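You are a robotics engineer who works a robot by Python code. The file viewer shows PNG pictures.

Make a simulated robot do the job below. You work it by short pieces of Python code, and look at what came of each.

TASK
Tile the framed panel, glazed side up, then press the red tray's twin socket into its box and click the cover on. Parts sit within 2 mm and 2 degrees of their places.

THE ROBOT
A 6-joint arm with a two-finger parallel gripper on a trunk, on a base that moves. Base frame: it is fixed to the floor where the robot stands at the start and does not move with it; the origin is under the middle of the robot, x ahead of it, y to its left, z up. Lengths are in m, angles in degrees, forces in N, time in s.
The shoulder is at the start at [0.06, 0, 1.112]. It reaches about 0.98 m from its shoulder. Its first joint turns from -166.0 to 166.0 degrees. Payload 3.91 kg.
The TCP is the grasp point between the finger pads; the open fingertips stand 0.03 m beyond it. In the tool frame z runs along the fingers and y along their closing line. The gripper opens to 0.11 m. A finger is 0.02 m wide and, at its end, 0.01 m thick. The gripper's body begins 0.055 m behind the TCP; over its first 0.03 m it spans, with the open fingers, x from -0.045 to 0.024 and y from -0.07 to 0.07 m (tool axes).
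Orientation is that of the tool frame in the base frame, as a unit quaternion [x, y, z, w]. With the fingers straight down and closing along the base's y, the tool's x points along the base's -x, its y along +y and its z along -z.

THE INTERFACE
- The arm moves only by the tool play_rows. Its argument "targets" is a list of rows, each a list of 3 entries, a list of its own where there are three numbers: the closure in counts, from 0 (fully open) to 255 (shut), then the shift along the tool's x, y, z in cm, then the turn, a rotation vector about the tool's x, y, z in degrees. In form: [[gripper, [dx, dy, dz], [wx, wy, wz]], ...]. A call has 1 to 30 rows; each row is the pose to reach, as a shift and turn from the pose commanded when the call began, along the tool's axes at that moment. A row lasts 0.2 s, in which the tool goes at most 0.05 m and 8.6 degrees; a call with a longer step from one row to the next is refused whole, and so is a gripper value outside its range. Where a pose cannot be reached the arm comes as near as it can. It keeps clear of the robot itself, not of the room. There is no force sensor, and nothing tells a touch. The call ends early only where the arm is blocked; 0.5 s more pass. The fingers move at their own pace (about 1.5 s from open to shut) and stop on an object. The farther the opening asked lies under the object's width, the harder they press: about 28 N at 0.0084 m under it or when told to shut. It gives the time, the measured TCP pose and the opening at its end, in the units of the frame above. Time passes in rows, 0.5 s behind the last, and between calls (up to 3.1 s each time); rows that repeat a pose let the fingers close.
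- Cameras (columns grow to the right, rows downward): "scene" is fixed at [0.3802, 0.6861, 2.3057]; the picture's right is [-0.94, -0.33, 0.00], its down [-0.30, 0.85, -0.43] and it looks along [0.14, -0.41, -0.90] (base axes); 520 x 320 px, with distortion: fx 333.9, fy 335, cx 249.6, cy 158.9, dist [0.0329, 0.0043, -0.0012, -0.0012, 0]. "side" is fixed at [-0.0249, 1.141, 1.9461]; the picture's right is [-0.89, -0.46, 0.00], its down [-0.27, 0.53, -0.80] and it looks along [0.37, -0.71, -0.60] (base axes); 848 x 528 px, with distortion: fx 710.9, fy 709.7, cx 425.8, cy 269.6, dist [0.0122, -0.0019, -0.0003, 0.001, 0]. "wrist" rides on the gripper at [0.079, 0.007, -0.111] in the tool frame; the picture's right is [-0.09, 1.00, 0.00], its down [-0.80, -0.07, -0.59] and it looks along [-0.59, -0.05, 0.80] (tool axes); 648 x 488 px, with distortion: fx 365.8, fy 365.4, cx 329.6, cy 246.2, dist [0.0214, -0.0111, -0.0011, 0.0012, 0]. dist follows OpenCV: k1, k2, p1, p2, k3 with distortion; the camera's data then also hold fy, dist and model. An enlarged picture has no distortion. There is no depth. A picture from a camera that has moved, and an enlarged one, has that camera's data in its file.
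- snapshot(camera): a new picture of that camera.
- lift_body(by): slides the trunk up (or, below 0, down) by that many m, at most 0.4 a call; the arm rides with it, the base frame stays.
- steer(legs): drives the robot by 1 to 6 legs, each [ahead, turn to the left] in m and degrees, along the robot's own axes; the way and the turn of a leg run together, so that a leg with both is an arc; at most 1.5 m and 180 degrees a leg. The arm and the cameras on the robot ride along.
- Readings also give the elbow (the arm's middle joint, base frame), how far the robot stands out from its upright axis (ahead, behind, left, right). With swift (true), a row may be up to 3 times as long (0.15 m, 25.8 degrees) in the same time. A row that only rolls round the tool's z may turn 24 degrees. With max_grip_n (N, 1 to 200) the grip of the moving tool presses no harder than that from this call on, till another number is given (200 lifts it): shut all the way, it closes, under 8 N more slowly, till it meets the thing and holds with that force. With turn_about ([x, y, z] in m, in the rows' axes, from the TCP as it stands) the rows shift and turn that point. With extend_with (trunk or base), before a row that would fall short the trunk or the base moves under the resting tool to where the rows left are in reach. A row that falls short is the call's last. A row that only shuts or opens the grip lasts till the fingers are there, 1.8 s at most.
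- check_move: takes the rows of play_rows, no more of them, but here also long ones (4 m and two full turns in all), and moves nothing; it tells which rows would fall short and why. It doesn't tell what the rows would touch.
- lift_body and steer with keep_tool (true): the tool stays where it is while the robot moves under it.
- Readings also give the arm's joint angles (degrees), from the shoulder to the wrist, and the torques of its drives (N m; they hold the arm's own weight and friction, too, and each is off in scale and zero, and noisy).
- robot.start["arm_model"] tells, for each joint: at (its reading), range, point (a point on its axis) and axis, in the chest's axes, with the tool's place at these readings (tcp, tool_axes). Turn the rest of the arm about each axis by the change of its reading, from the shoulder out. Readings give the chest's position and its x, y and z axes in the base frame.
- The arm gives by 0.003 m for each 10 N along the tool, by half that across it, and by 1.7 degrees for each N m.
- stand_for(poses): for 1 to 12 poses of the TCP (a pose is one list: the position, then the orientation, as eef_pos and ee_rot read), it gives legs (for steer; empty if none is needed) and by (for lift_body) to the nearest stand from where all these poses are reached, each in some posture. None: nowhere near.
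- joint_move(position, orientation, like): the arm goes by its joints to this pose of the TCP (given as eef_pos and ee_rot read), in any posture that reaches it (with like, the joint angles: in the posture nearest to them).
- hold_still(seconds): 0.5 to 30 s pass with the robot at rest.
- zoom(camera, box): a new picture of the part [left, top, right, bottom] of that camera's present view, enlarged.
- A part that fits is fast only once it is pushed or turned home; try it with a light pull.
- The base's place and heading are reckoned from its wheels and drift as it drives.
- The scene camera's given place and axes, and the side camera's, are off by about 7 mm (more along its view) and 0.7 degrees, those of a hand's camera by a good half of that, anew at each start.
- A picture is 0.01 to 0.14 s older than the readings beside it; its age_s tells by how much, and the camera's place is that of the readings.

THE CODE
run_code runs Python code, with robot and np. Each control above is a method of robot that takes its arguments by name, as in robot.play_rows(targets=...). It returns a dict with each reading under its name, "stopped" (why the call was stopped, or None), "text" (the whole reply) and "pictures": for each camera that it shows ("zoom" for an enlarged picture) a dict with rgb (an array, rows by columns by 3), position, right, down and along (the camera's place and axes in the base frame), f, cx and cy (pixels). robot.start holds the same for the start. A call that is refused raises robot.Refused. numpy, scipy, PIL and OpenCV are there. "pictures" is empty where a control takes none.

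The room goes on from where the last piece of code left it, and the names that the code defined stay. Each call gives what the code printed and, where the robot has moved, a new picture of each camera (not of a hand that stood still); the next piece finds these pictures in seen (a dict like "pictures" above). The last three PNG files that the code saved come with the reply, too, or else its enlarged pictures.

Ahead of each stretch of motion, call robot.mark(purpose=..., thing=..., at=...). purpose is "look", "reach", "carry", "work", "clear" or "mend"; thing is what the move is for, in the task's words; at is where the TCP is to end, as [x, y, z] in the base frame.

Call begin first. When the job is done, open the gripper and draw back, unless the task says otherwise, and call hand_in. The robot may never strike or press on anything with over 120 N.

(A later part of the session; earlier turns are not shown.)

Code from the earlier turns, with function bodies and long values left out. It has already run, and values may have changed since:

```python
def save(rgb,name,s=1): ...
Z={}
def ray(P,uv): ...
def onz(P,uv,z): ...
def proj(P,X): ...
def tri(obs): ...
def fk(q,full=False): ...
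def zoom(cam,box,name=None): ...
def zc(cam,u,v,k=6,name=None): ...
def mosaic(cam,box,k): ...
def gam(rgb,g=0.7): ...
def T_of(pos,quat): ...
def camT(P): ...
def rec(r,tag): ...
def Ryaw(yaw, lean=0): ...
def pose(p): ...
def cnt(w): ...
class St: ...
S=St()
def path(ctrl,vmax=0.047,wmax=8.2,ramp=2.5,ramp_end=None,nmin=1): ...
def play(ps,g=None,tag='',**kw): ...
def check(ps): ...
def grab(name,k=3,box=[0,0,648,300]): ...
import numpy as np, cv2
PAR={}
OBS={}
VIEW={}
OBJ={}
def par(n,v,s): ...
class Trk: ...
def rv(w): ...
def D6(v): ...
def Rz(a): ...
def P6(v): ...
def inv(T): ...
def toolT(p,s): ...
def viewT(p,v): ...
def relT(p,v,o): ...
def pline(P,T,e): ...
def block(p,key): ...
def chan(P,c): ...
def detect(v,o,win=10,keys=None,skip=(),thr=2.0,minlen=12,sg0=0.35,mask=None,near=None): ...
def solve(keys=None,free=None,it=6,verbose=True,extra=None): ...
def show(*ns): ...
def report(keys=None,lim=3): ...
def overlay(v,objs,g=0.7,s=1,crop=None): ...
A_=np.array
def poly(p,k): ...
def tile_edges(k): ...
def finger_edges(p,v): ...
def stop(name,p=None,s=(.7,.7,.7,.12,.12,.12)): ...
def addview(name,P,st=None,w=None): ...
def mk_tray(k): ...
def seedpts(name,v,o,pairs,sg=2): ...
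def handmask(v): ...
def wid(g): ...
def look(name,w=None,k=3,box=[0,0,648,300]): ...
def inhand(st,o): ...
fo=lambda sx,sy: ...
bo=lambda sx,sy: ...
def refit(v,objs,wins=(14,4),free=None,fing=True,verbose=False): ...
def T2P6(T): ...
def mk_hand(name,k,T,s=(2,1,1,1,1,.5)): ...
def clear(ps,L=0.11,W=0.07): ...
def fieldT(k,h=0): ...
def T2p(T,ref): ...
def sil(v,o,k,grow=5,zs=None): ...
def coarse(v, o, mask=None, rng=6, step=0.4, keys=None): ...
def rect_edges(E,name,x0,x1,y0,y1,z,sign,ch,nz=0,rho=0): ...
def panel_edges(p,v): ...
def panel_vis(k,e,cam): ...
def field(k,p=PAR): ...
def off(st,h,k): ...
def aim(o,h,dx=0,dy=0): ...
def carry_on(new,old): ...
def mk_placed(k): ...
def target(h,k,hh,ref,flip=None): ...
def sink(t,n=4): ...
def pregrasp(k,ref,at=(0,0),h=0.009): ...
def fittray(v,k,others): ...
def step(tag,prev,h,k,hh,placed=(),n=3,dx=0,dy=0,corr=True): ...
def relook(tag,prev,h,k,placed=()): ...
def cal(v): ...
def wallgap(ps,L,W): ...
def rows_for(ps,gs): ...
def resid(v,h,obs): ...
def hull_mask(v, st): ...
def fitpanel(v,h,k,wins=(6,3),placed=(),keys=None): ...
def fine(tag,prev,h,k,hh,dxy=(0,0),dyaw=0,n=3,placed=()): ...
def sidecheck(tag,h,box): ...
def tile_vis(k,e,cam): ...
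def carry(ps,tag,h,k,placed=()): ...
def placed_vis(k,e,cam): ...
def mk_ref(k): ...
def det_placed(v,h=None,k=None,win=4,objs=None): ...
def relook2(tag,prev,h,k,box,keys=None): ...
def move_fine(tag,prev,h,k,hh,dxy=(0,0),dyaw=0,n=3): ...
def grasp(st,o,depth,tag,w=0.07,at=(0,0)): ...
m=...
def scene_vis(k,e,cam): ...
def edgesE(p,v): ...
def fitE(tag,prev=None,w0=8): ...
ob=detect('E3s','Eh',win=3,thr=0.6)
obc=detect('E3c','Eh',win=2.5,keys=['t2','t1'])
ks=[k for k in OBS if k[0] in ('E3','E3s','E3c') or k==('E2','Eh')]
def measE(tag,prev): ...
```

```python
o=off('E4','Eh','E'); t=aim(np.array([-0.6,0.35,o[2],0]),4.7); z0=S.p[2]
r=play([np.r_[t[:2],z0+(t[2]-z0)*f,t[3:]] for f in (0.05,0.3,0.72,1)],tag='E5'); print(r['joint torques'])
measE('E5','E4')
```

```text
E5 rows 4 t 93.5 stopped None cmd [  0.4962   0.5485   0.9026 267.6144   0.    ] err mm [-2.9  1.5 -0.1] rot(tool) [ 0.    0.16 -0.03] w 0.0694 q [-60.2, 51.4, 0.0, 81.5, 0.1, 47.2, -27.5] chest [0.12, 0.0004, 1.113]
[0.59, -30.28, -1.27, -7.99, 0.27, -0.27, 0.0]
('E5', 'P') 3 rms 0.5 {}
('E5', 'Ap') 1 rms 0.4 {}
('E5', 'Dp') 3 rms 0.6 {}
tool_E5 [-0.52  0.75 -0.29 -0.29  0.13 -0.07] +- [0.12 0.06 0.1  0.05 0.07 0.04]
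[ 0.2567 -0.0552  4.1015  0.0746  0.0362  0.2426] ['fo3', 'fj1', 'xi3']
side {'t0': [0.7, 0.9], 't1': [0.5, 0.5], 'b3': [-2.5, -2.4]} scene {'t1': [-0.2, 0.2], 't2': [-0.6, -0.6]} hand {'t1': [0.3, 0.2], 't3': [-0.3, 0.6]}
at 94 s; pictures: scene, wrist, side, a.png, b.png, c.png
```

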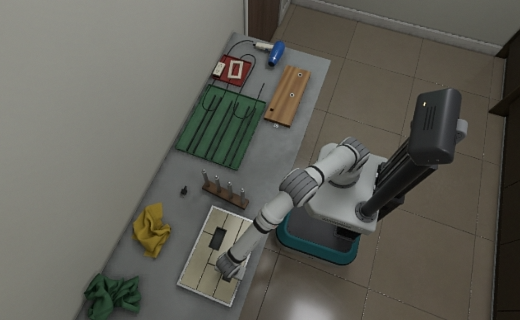

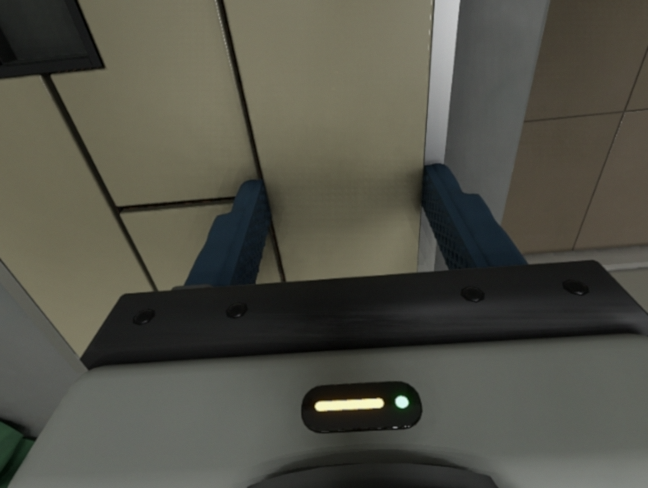

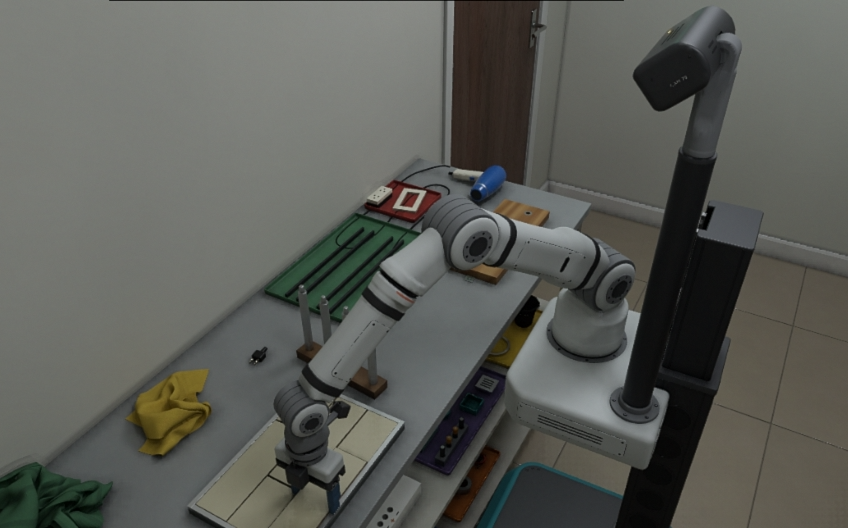

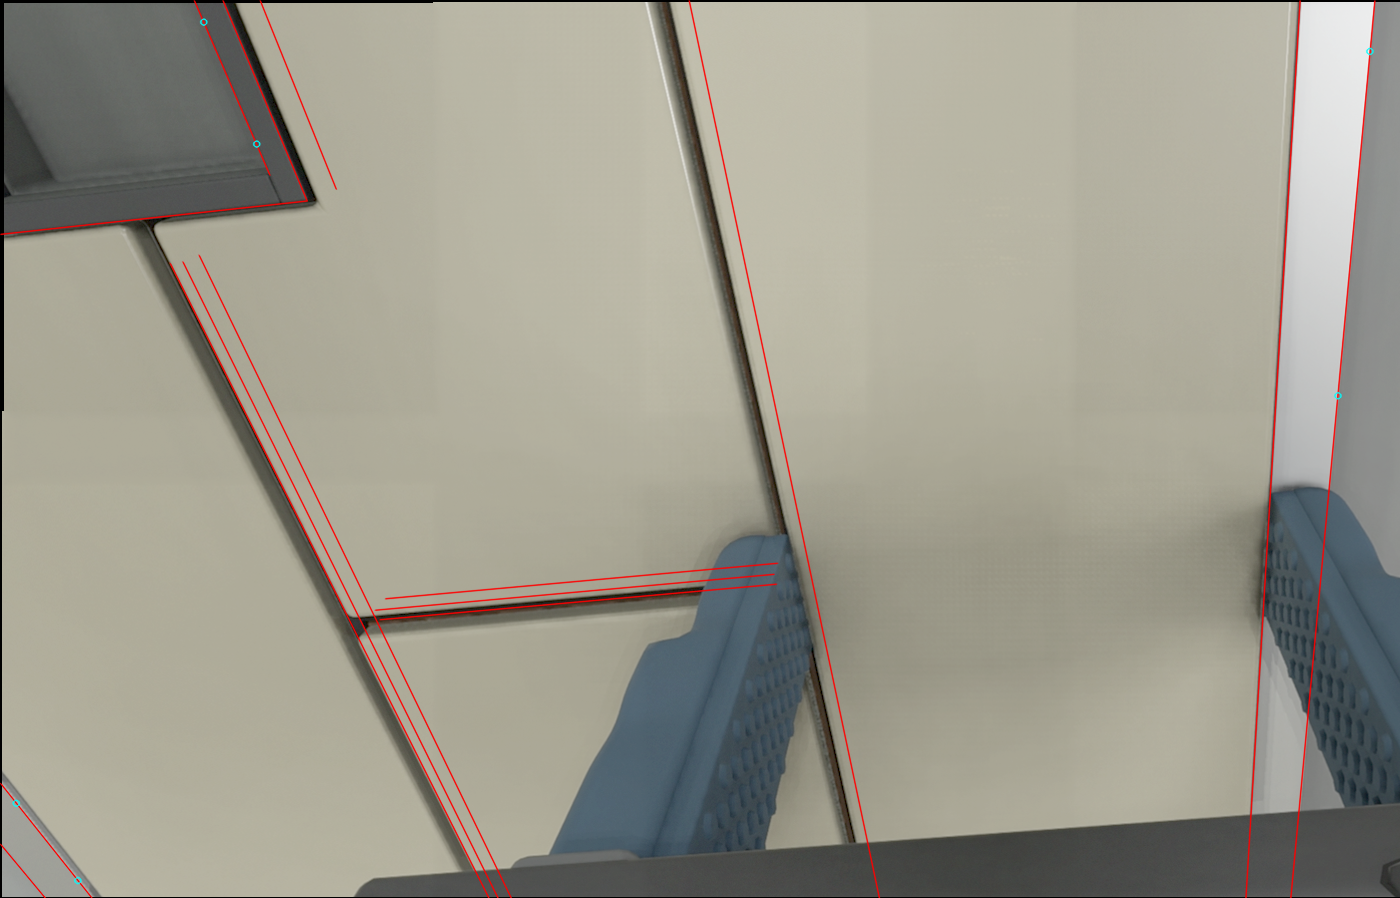

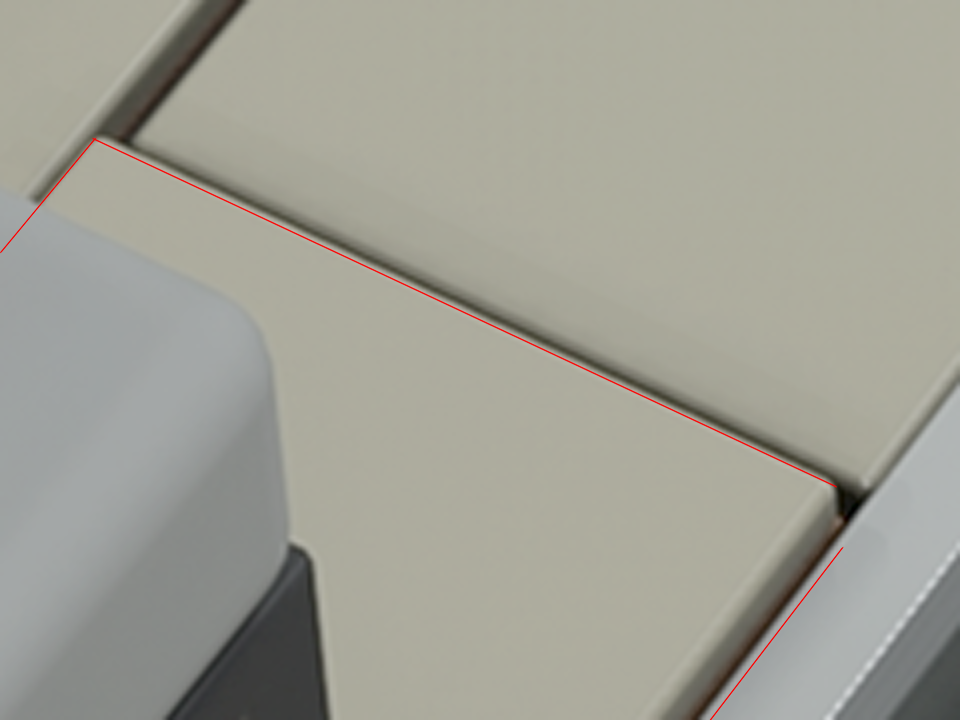

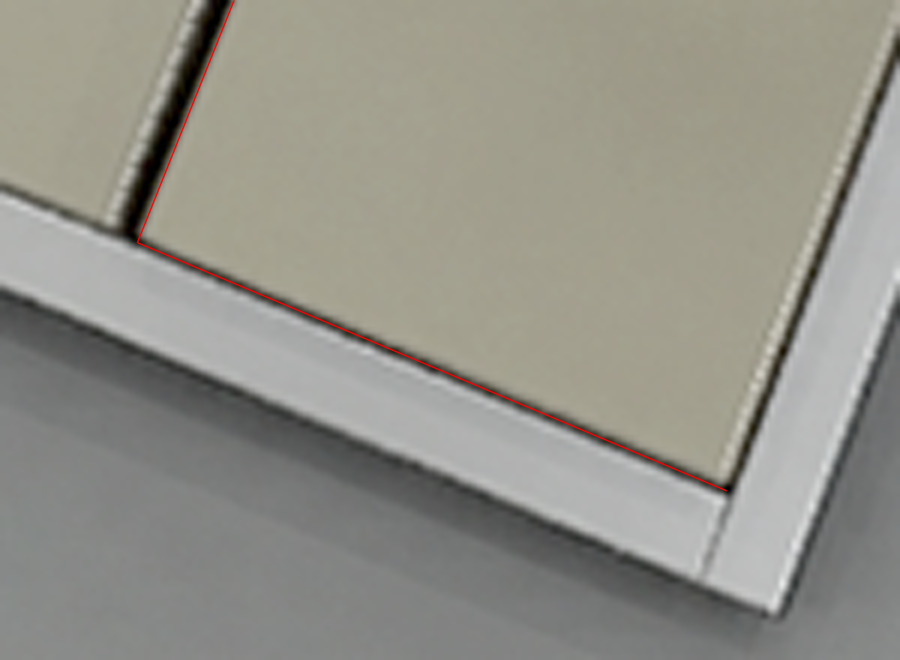

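```python
t=S.p+np.array([-0.00030,0.00035,0.0002,0,0])
r=play([t,t],tag='E6')
look('E6',w=r['grip_width']); carry_on('E6','E5'); fitE('E6',w0=8); o=off('E6','Eh','E')
if abs(o[0])+1.95*abs(o[3])<0.75 and o[0]+1.95*abs(o[3])<0.42 and o[1]>-0.12:
    robot.mark(purpose='clear',thing='long plain tile',at=list(S.p[:3]))
    r=play([S.p],g=cnt(0.077),tag='E7')
    mk_ref('E'); PL=['Cp','Ap','Bp','Dp','Fp','Ep']
    stop('E7'); ob=sidecheck('E7','Ep',[250,415,400,528]); save(gam(Z['tmp']['rgb'],0.7),'b.png',1.2)
    look('E7'); save(gam(VIEW['E7']['rgb'],0.6),'a.png')
```

```text
E6 rows 2 t 94.0 stopped None cmd [  0.4959   0.5488   0.9028 267.6144   0.    ] err mm [-2.6  1.2  0.1] rot(tool) [ 0.    0.16 -0.03] w 0.0694 q [-60.2, 51.4, 0.0, 81.5, 0.1, 47.2, -27.5] chest [0.12, 0.0003, 1.113]
('E6', 'P') 3 rms 0.5 {}
('E6', 'Ap') 1 rms 0.5 {}
('E6', 'Dp') 3 rms 0.6 {}
tool_E6 [-0.27  0.39 -0.44 -0.28  0.13 -0.07] +- [0.12 0.06 0.1  0.05 0.07 0.04]
[0.3082 0.0282 4.4589 0.0673 0.0341 0.23  ] ['fo3', 'fj1', 'xi3']
at 94 s; pictures: scene, wrist, side, 588_zoom.png, 589_zoom.png, 590_zoom.png
```

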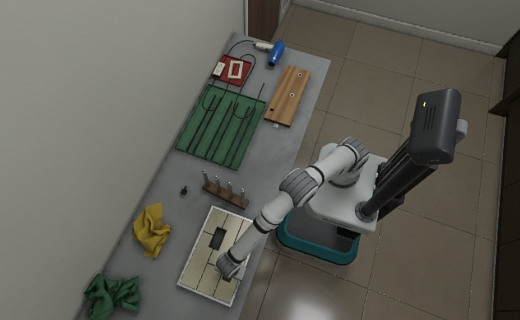

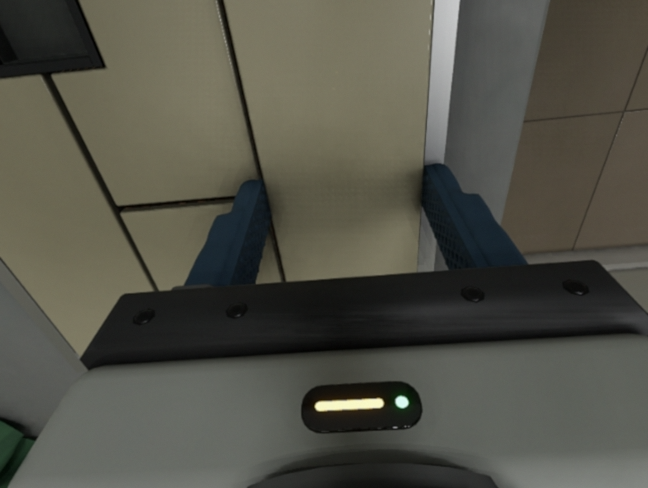

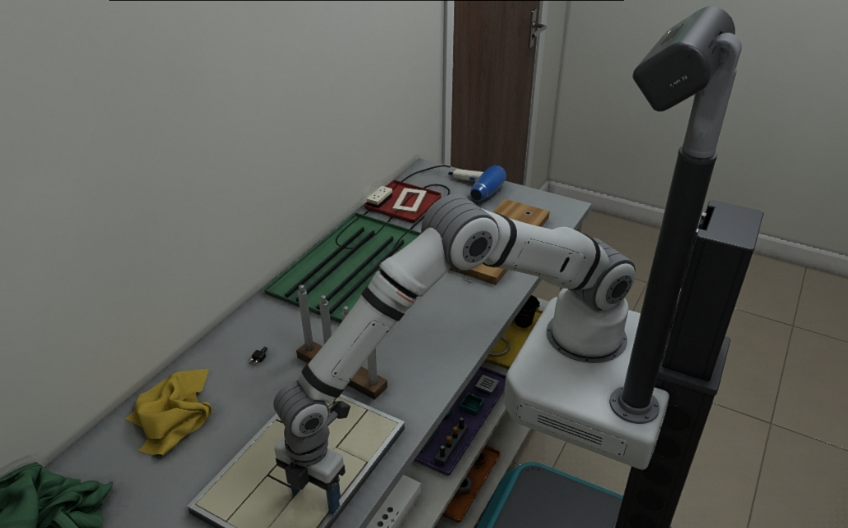

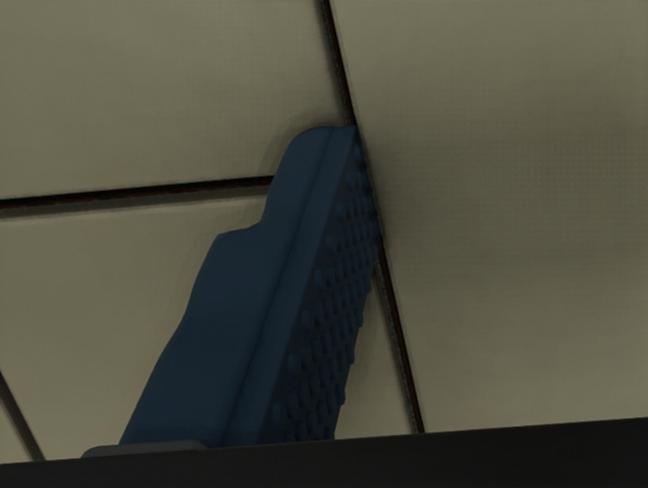

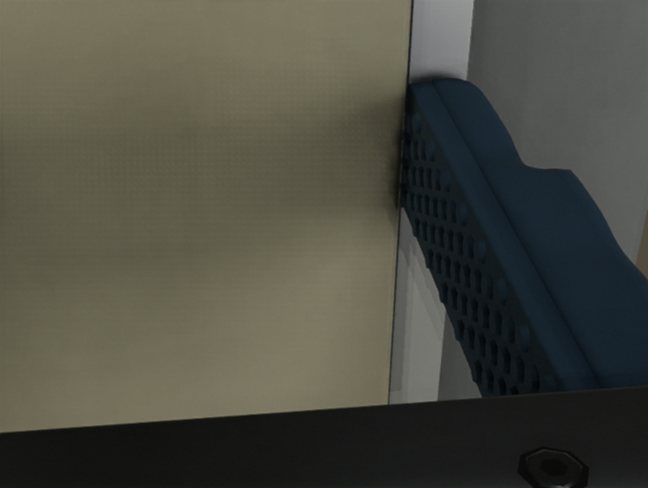

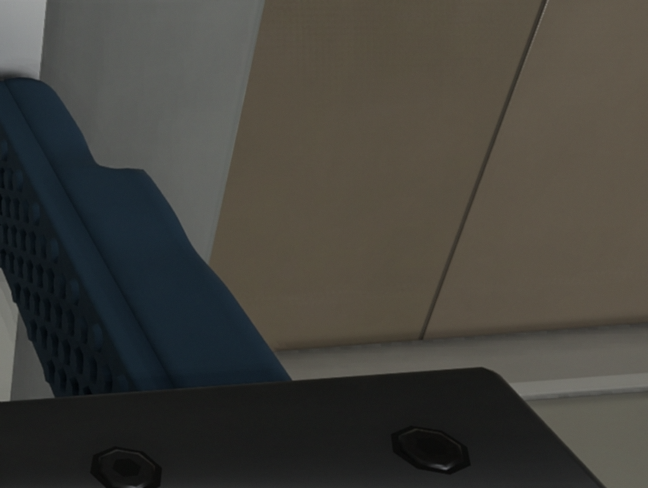

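```python
t=S.p+np.array([-0.00035,0.00028,0,0,0])
r=play([t],tag='E7')
look('E7',w=r['grip_width']); carry_on('E7','E6'); fitE('E7',w0=8); o=off('E7','Eh','E')
if o[0]+1.95*abs(o[3])<0.46 and o[1]>-0.12:
    robot.mark(purpose='clear',thing='long plain tile',at=list(S.p[:3]))
    r=play([S.p],g=cnt(0.077),tag='E8')
    mk_ref('E'); PL=['Cp','Ap','Bp','Dp','Fp','Ep']
    stop('E8'); ob=sidecheck('E8','Ep',[250,415,400,528]); save(gam(Z['tmp']['rgb'],0.7),'b.png',1.2)
    look('E8'); save(gam(VIEW['E8']['rgb'],0.6),'a.png')
```

```text
E7 rows 1 t 94.5 stopped None cmd [  0.4956   0.5491   0.9028 267.6144   0.    ] err mm [-3.8  1.9 -0.3] rot(tool) [-0.08  0.08 -0.12] w 0.0694 q [-60.3, 51.4, 0.0, 81.5, 0.0, 47.2, -27.3] chest [0.12, 0.0003, 1.113]
('E7', 'P') 3 rms 0.5 {}
('E7', 'Ap') 1 rms 0.4 {}
('E7', 'Dp') 3 rms 0.6 {}
tool_E7 [-0.62  0.84 -0.51 -0.26  0.11 -0.04] +- [0.12 0.06 0.1  0.05 0.07 0.04]
[-0.499   0.6598  4.5294  0.0397  0.0545  0.2172] ['fo3', 'fj1', 'xi3']
E8 rows 1 t 96.4 stopped None cmd [  0.4956   0.5491   0.9028 267.6144   0.    ] err mm [-0.8  0.2 -0.3] rot(tool) [-0.16  0.17 -0.12] w 0.0777 q [-60.2, 51.4, 0.0, 81.5, 0.0, 47.2, -27.4] chest [0.12, 0.0002, 1.113]
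side {'t0': [-1.8, -1.8], 't1': [-1.4, -1.6]}
at 96 s; pictures: scene, wrist, side, b.png, a.png
```

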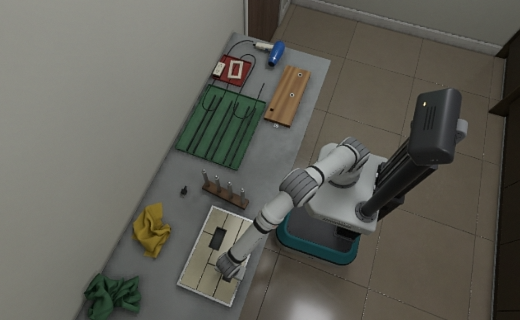

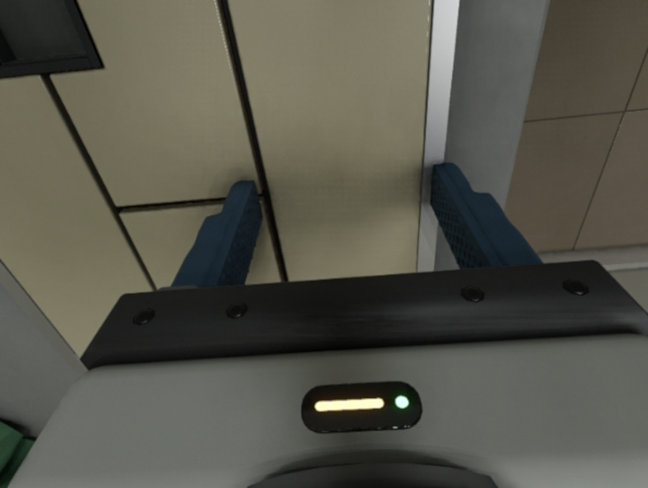

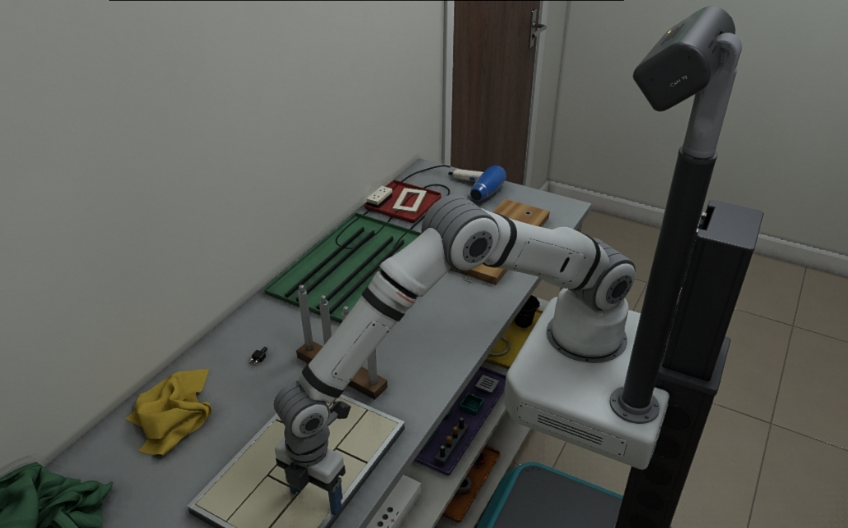

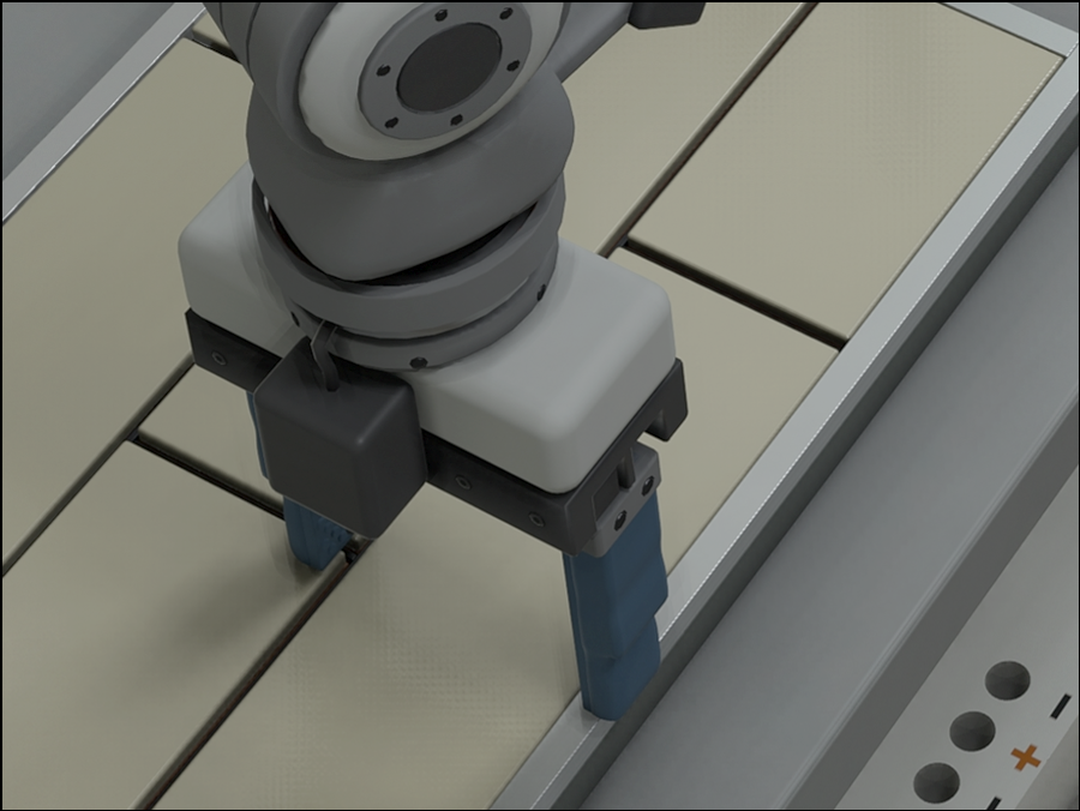

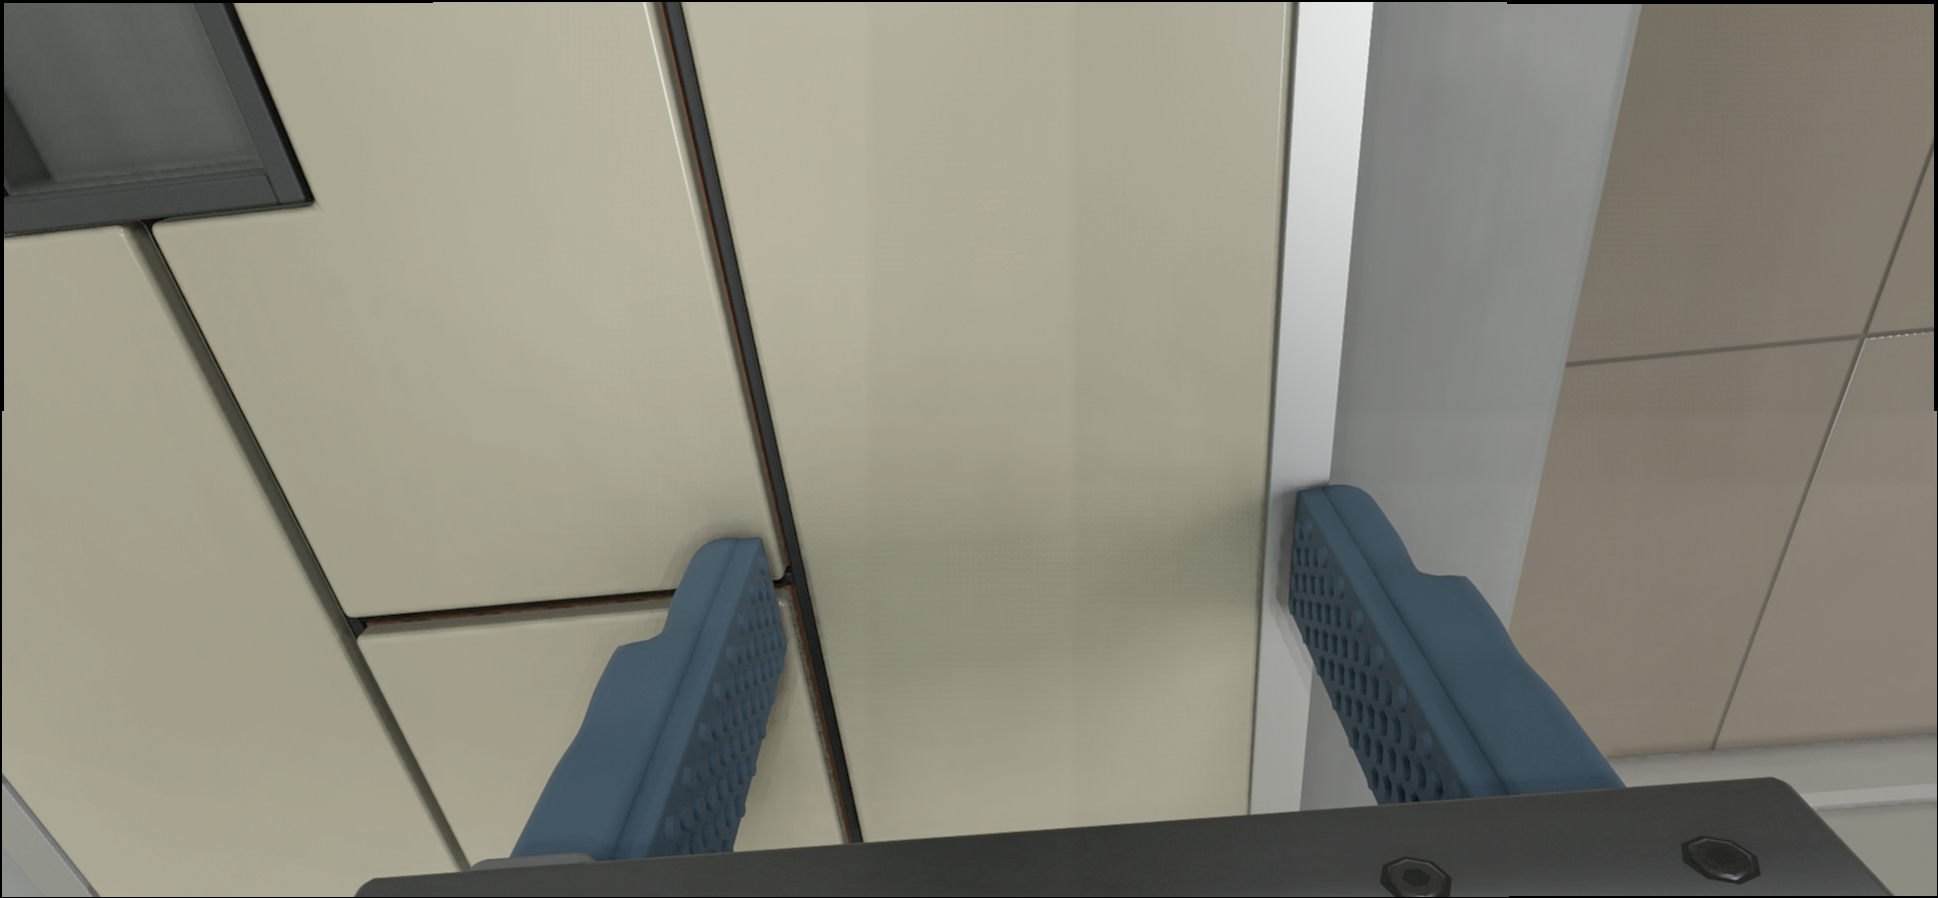

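```python
a=zc('side',400,198,6); b=zc('scene',232,70,6)
save(a['rgb'],'a.png',1.6); save(b['rgb'],'b.png',2.4)
c=robot.snapshot(camera='side')['pictures']['side']; save(c['rgb'],'c.png',1.5)
```

```text
at 96 s; pictures: a.png, b.png, c.png
```

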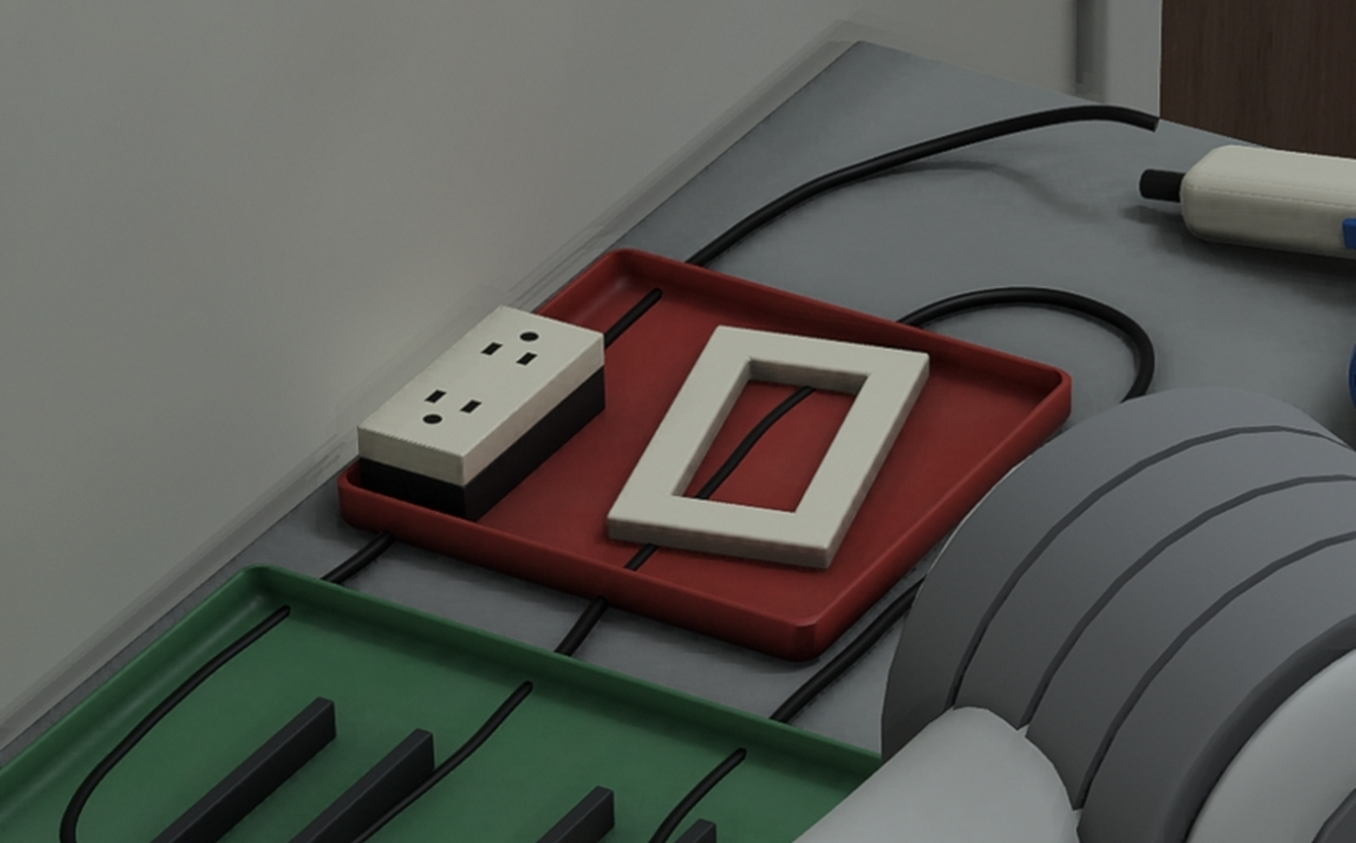

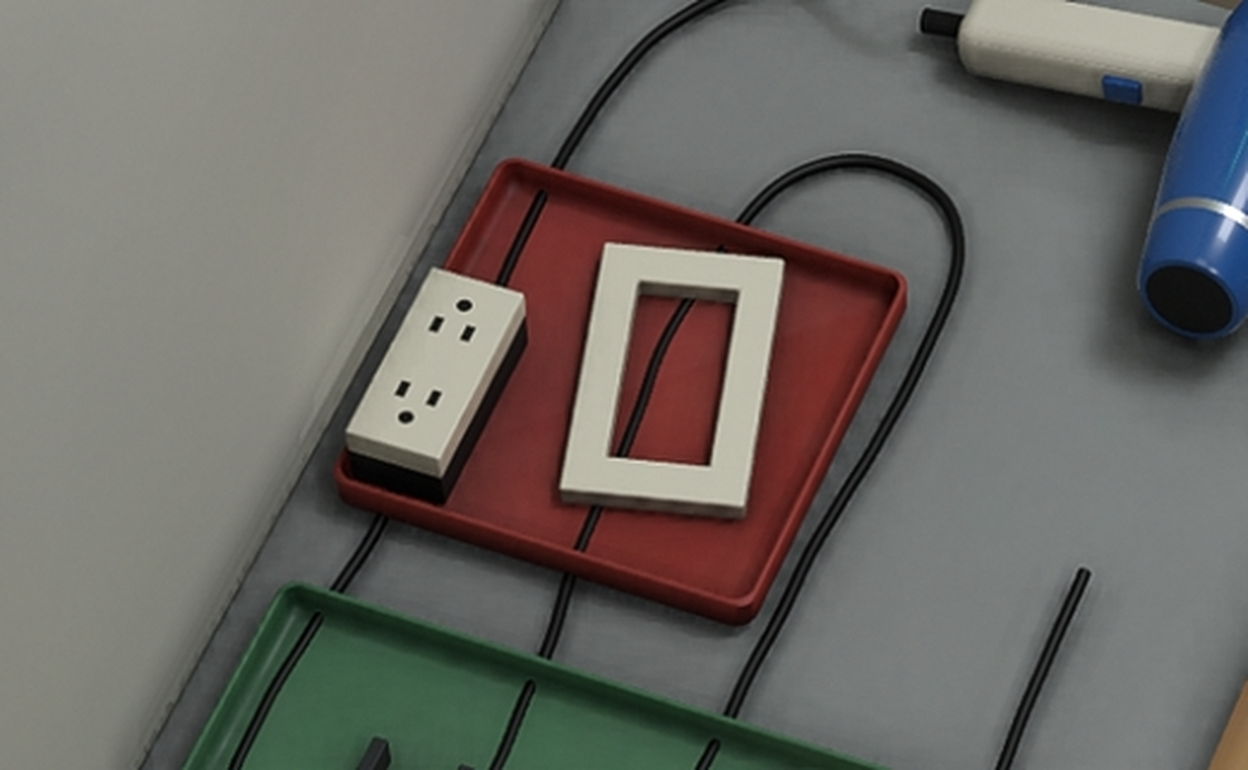

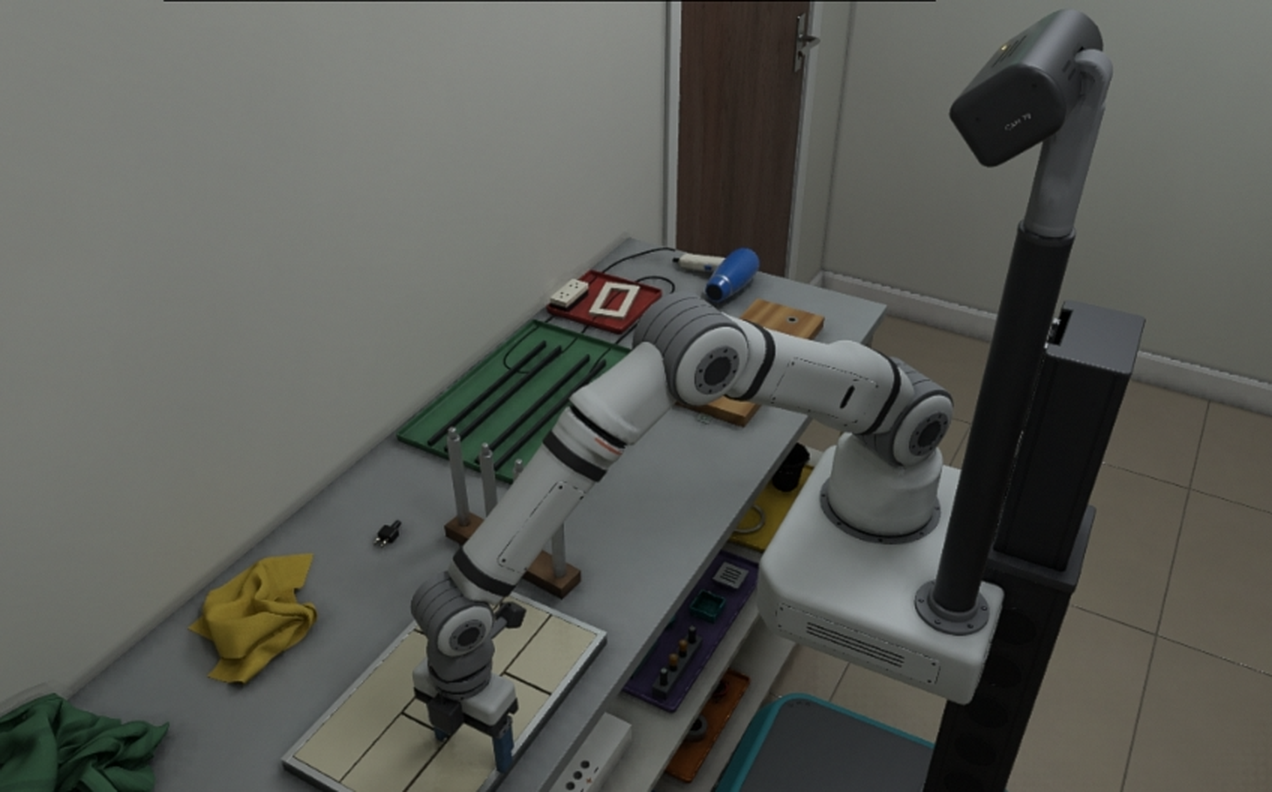

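```python
addview('S_red',dict(a,cam='side')); addview('C_red',dict(b,cam='scene'))
Sx,Cx=cal('S_red'),cal('C_red')
sk=[((500,307),(432,267)),((604,334),(525,293)),((463,458),(438,461)),((358,428),(346,432))]
Xs=[]
for u,v in sk:
    X,e=tri([(Sx,np.array(u)/1.6),(Cx,np.array(v)/2.4)]); print('socket',(X*1e3).round(1),e); Xs.append(X)
ck=[((719,326),(605,242)),((929,353),(784,259)),((828,549),(746,505)),((608,521),(560,488))]
Xc=[]
for u,v in ck:
    X,e=tri([(Sx,np.array(u)/1.6),(Cx,np.array(v)/2.4)]); print('cover',(X*1e3).round(1),e); Xc.append(X)
for u,v in [((750,360),(639,281)),((871,375),(739,291)),((796,512),(711,465)),((672,495),(609,456))]:
    X,e=tri([(Sx,np.array(u)/1.6),(Cx,np.array(v)/2.4)]); print('open',(X*1e3).round(1),e)
for u,v in [((617,250),(505,158)),((1068,372),(905,277)),((806,622),(748,606)),((340,481),(336,474))]:
    X,e=tri([(Sx,np.array(u)/1.6),(Cx,np.array(v)/2.4)]); print('tray',(X*1e3).round(1),e)
print(np.mean(Xs,0),np.mean(Xc,0))
print(OBJ['P'].keys(), OBJ['Cp'])
```

```text
socket [ 939.7 -453.2  879.6] [0.0002, 0.0002]
socket [ 901.7 -452.2  880.4] [0.0002, 0.0002]
socket [ 903.8 -367.8  880.2] [0.0003, 0.0003]
socket [ 941.4 -369.4  879.8] [0.0, 0.0]
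cover [ 888.2 -500.9  861.7] [0.0001, 0.0001]
cover [ 820.  -514.2  863. ] [0.0, 0.0]
cover [ 795.2 -399.6  861.1] [0.0004, 0.0004]
cover [ 864.2 -386.2  859. ] [0.0001, 0.0001]
open [ 869.4 -487.2  861.4] [0.0001, 0.0001]
open [ 831.  -494.8  862.1] [0.0004, 0.0004]
open [ 813.4 -412.6  861.9] [0.0001, 0.0001]
open [ 851.  -403.4  862.5] [0.0004, 0.0004]
tray [ 938.7 -525.6  864. ] [0.0001, 0.0001]
tray [ 772.3 -516.9  867.5] [0.0003, 0.0003]
tray [ 777.  -351.1  867.8] [0.0004, 0.0004]
tray [ 943.5 -360.7  865.1] [0.0, 0.0]
[ 0.9217 -0.4107  0.88  ] [ 0.8419 -0.4502  0.8612]
dict_keys(['pose', 'edges', 'vis']) {'pose': <function mk_placed.<locals>.ps at 0x7fbbfe81a7a0>, 'edges': <function tile_edges.<locals>.f at 0x7fbbfe81aac0>, 'vis': <function placed_vis at 0x7fbbfe81ade0>}
at 96 s; pictures: none, as the robot has not moved
```

```python
par('sdim',[38,84.5,12,37,83,26.5],[3,3,3,3,3,3])   # white W,L,h ; body W,L ; total height
par('pS',[921.7,-410.7,880,-1.5,0,0],[10,10,5,5,1e-6,1e-6])
par('cdim',[70,117,8,39,85.5],[3,3,3,3,3])
par('pV',[841.9,-450.2,861.2,11.5,0,0],[10,10,5,5,1e-6,1e-6])
def sock_edges(p,v):
    W,L,h,W2,L2,H=p['sdim']; E={}
    rect_edges(E,'st',-W/2,W/2,-L/2,L/2,0,1,('G',-1),1)
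    rect_edges(E,'su',-W/2,W/2,-L/2,L/2,0,1,('G',0),1)
    rect_edges(E,'sm',-W/2,W/2,-L/2,L/2,-h,1,('G',-1),-1)
    rect_edges(E,'sb',-W2/2,W2/2,-L2/2,L2/2,-H,1,('R',1),-1)
    for i,(sx,sy) in enumerate([(-1,-1),(1,-1),(1,1),(-1,1)]):
        E['sv%d'%i]=(A_([sx*W/2,sy*L/2,0.]),A_([sx*W/2,sy*L/2,-h]),0,A_([sx,sy,0.]),('G',-1),A_([sx,sy]))
        E['sw%d'%i]=(A_([sx*W2/2,sy*L2/2,-h-1.]),A_([sx*W2/2,sy*L2/2,-H]),0,A_([sx,sy,0.]),('R',1),A_([sx,sy]))
    return E
def sock_vis(k,e,cam):
    r=cam-e[0]; t=k[:2]
    if t in('sv','sw'): return (r[0]*e[5][0])*(r[1]*e[5][1])<0 and min(abs(r[0]),abs(r[1]))>0.05*abs(r[2])
    s=r[:2]@e[5]/abs(r[2])
    if t=='st': return s<-0.005
    if t=='su': return s>0.15
    return s>0.1
def cov_edges(p,v):
    W,L,t,Wo,Lo=p['cdim']; E={}
    rect_edges(E,'ct',-W/2,W/2,-L/2,L/2,0,1,('G',-1),1)
    rect_edges(E,'cu',-W/2,W/2,-L/2,L/2,0,1,('G',0),1)
    rect_edges(E,'cb',-W/2,W/2,-L/2,L/2,-t,1,('G',-1),-1)
    rect_edges(E,'ot',-Wo/2,Wo/2,-Lo/2,Lo/2,0,-1,('G',-1),1)
    rect_edges(E,'ou',-Wo/2,Wo/2,-Lo/2,Lo/2,0,-1,('G',0),1)
    rect_edges(E,'ob',-Wo/2,Wo/2,-Lo/2,Lo/2,-t,-1,('G',-1),-1)
    return E
def cov_vis(k,e,cam):
    r=cam-e[0]; s=r[:2]@e[5]/abs(r[2]); t=k[1]
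    if t=='t': return s<-0.005
    if t=='u': return s>0.2
    return s>0.1
_chan0=globals().get('_chan0',chan)
def chan(P,c):
    if c=='G': return P['rgb'][...,1].astype(np.float32)
    if c=='B': return P['rgb'][...,2].astype(np.float32)
    return _chan0(P,c)
print(detect.__globals__ is globals())
OBJ['S']=dict(pose=lambda p:P6(p['pS']),edges=sock_edges,vis=sock_vis)
OBJ['V']=dict(pose=lambda p:P6(p['pV']),edges=cov_edges,vis=cov_vis)
ks=[(v,o) for v in ('S_red','C_red') for o in 'SV']
for w in (4,2.5):
    for v,o in ks: OBS[(v,o)]=detect(v,o,win=w,thr=1.5,minlen=8)
    solve(ks,free=['sdim','pS','cdim','pV'],extra=[])
show('sdim','pS','cdim','pV'); report(ks,2)
save(overlay('S_red',['S','V'],s=3.2,crop=(190,160,610,380)),'a.png'); save(overlay('C_red',['S','V'],s=5.5,crop=(125,85,345,230)),'b.png')
```

```text
True
chi2/n 0.26 n 74 params 23
chi2/n 0.25 n 80 params 23
sdim [37.7  83.91 10.55 36.47 84.66 27.11] +- [0.21 0.28 0.18 0.47 0.61 0.31]
pS [ 921.85 -410.55  880.65   -1.41    0.      0.  ] +- [0.21 0.33 0.26 0.13 0.   0.  ]
cdim [ 69.71 120.     7.17  39.44  85.19] +- [0.17 0.28 0.14 0.18 0.29]
pV [ 842.3  -450.12  861.57   12.08    0.      0.  ] +- [0.17 0.29 0.23 0.08 0.   0.  ]
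('S_red', 'S') 9 rms 0.4 {}
('S_red', 'V') 12 rms 0.4 {}
('C_red', 'S') 9 rms 0.4 {}
('C_red', 'V') 10 rms 0.9 {'ob1': [-0.9, -0.9]}
at 96 s; pictures: a.png, b.png
```

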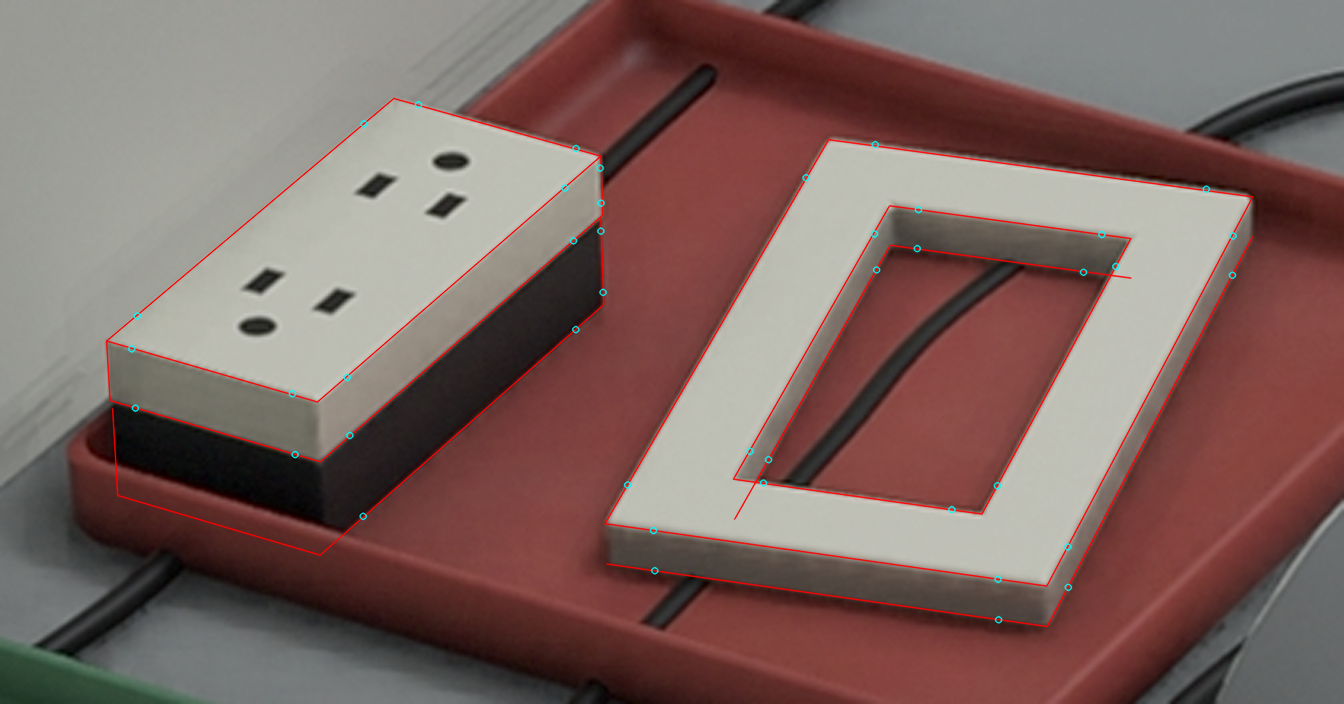

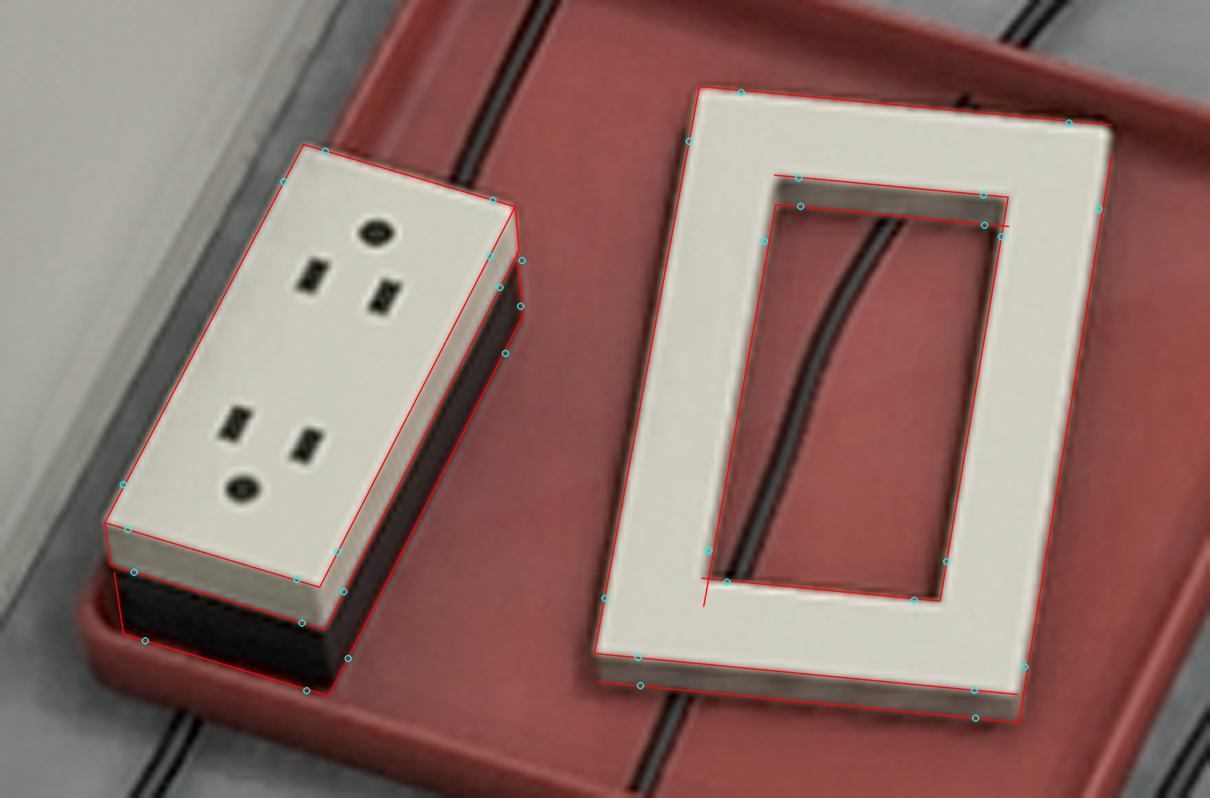

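```python
TIP=31.7
def grasp_pose(c,yaw,lean,depth,dx=0):
    # c: top centre of the thing (mm); lowest finger corner 'depth' under the top; patch centroid at centre (+dx along tool-x azimuth)
    R=Ryaw(yaw,lean); sx=-np.sign(lean) if lean else 0
    corner=R@np.array([10*sx,0,TIP]); u=np.array([np.cos(np.radians(yaw)),np.sin(np.radians(yaw)),0]); l=np.radians(abs(lean))
    cen=(min(depth/np.tan(l),20)-depth*np.tan(l))/3 if lean else 0
    X=np.array(c,float)+u*(sx*cen+dx)-[0,0,depth]-corner
    return np.r_[X*1e-3,yaw,lean]
gS=grasp_pose(PAR['pS'][:3],180+PAR['pS'][3],-30,8); print(gS.round(4))
gV=grasp_pose(PAR['pV'][:3],270+PAR['pV'][3],19,5.8); print(gV.round(4))
TP=OBJ['P']['pose'](PAR); bc=(TP@np.r_[PAR['box'][:2]*1e-3,PAR['box'][5]*1e-3,1])[:3]*1e3; print('box top centre',bc)
sS=grasp_pose(bc+[0,0,10.5],180+PAR['pP'][3],-30,8); sV=grasp_pose(bc+[0,0,7.5],270+PAR['pP'][3],19,5.8); print(sS.round(4),sV.round(4))
sh=np.array([0.18,0,1.113])
for g in (gS,gV,sS,sV):
    w=g[:3]-0.205*pose(g)[:3,2]; print('wrist',w.round(3),'dist',np.linalg.norm(w-sh).round(4))
pre=gS.copy(); pre[:3]+=[-0.016,0,0.034]
ctrl=[np.r_[S.p[:2],0.955,S.p[3:]],[0.505,0.52,1.10,258,-2],[0.56,0.30,1.20,235,-10],[0.70,-0.05,1.13,200,-22],[0.845,-0.385,1.02,gS[3],-30],pre]
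ps=path(ctrl,vmax=0.049); print(len(ps),clear(ps,0.02,0.1),wallgap(ps,0.02,0.1)); print(check(ps))
print(check([[0.55,0.3,1.2,235,-10],pre,gS,gS+[0,0,0.03,0,0],[0.62,0.25,1.2,178,-30],sS+[0,0,0.05,0,0],sS,sS+[0,0,0.2,0,0],[0.62,0.25,1.2,220,-10],gV+[-0.005,0.02,0.05,0,0],gV,gV+[0,0,0.03,0,0],[0.62,0.25,1.2,270,19],sV]))
print(ps.round(3))
```

```text
[  0.9116  -0.4103   0.9051 178.5905 -30.    ]
[  0.8411  -0.4444   0.889  282.0848  19.    ]
box top centre [600.6882 439.0319 871.0337]
[  0.5904   0.4394   0.906  177.8438 -30.    ] [  0.6009   0.4448   0.906  267.8438  19.    ]
wrist [ 0.809 -0.408  1.083] dist 0.7503
wrist [ 0.827 -0.379  1.083] dist 0.7506
wrist [0.488 0.443 1.084] dist 0.5406
wrist [0.603 0.512 1.1  ] dist 0.6642
28 (0.084, array([  0.567,   0.3  ,   1.169, 235.259,  -9.888])) 0.04
every row is in reach
Traceback (most recent call last):
  File "code73", line 19, in <module>
    print(check([[0.55,0.3,1.2,235,-10],pre,gS,gS+[0,0,0.03,0,0],[0.62,0.25,1.2,178,-30],sS+[0,0,0.05,0,0],sS,sS+[0,0,0.2,0,0],[0.62,0.25,1.2,220,-10],gV+[-0.005,0.02,0.05,0,0],gV,gV+[0,0,0.03,0,0],[0.62,0.25,1.2,270,19],sV]))
          ~~~~~^^^^^^^^^^^^^^^^^^^^^^^^^^^^^^^^^^^^^^^^^^^^^^^^^^^^^^^^^^^^^^^^^^^^^^^^^^^^^^^^^^^^^^^^^^^^^^^^^^^^^^^^^^^^^^^^^^^^^^^^^^^^^^^^^^^^^^^^^^^^^^^^^^^^^^^^^^^^^^^^^^^^^^^^^^^^^^^^^^^^^^^^^^^^^^^^^^^^^^^^^^^^^^^^^^
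  File "code11", line 45, in check
    return robot.check_move(targets=rows_for(ps,[S.g]*len(ps)))['text']
           ~~~~~~~~~~~~~~~~^^^^^^^^^^^^^^^^^^^^^^^^^^^^^^^^^^^^
Refused: row 13 goes too far
at 96 s; pictures: scene, wrist, side
```

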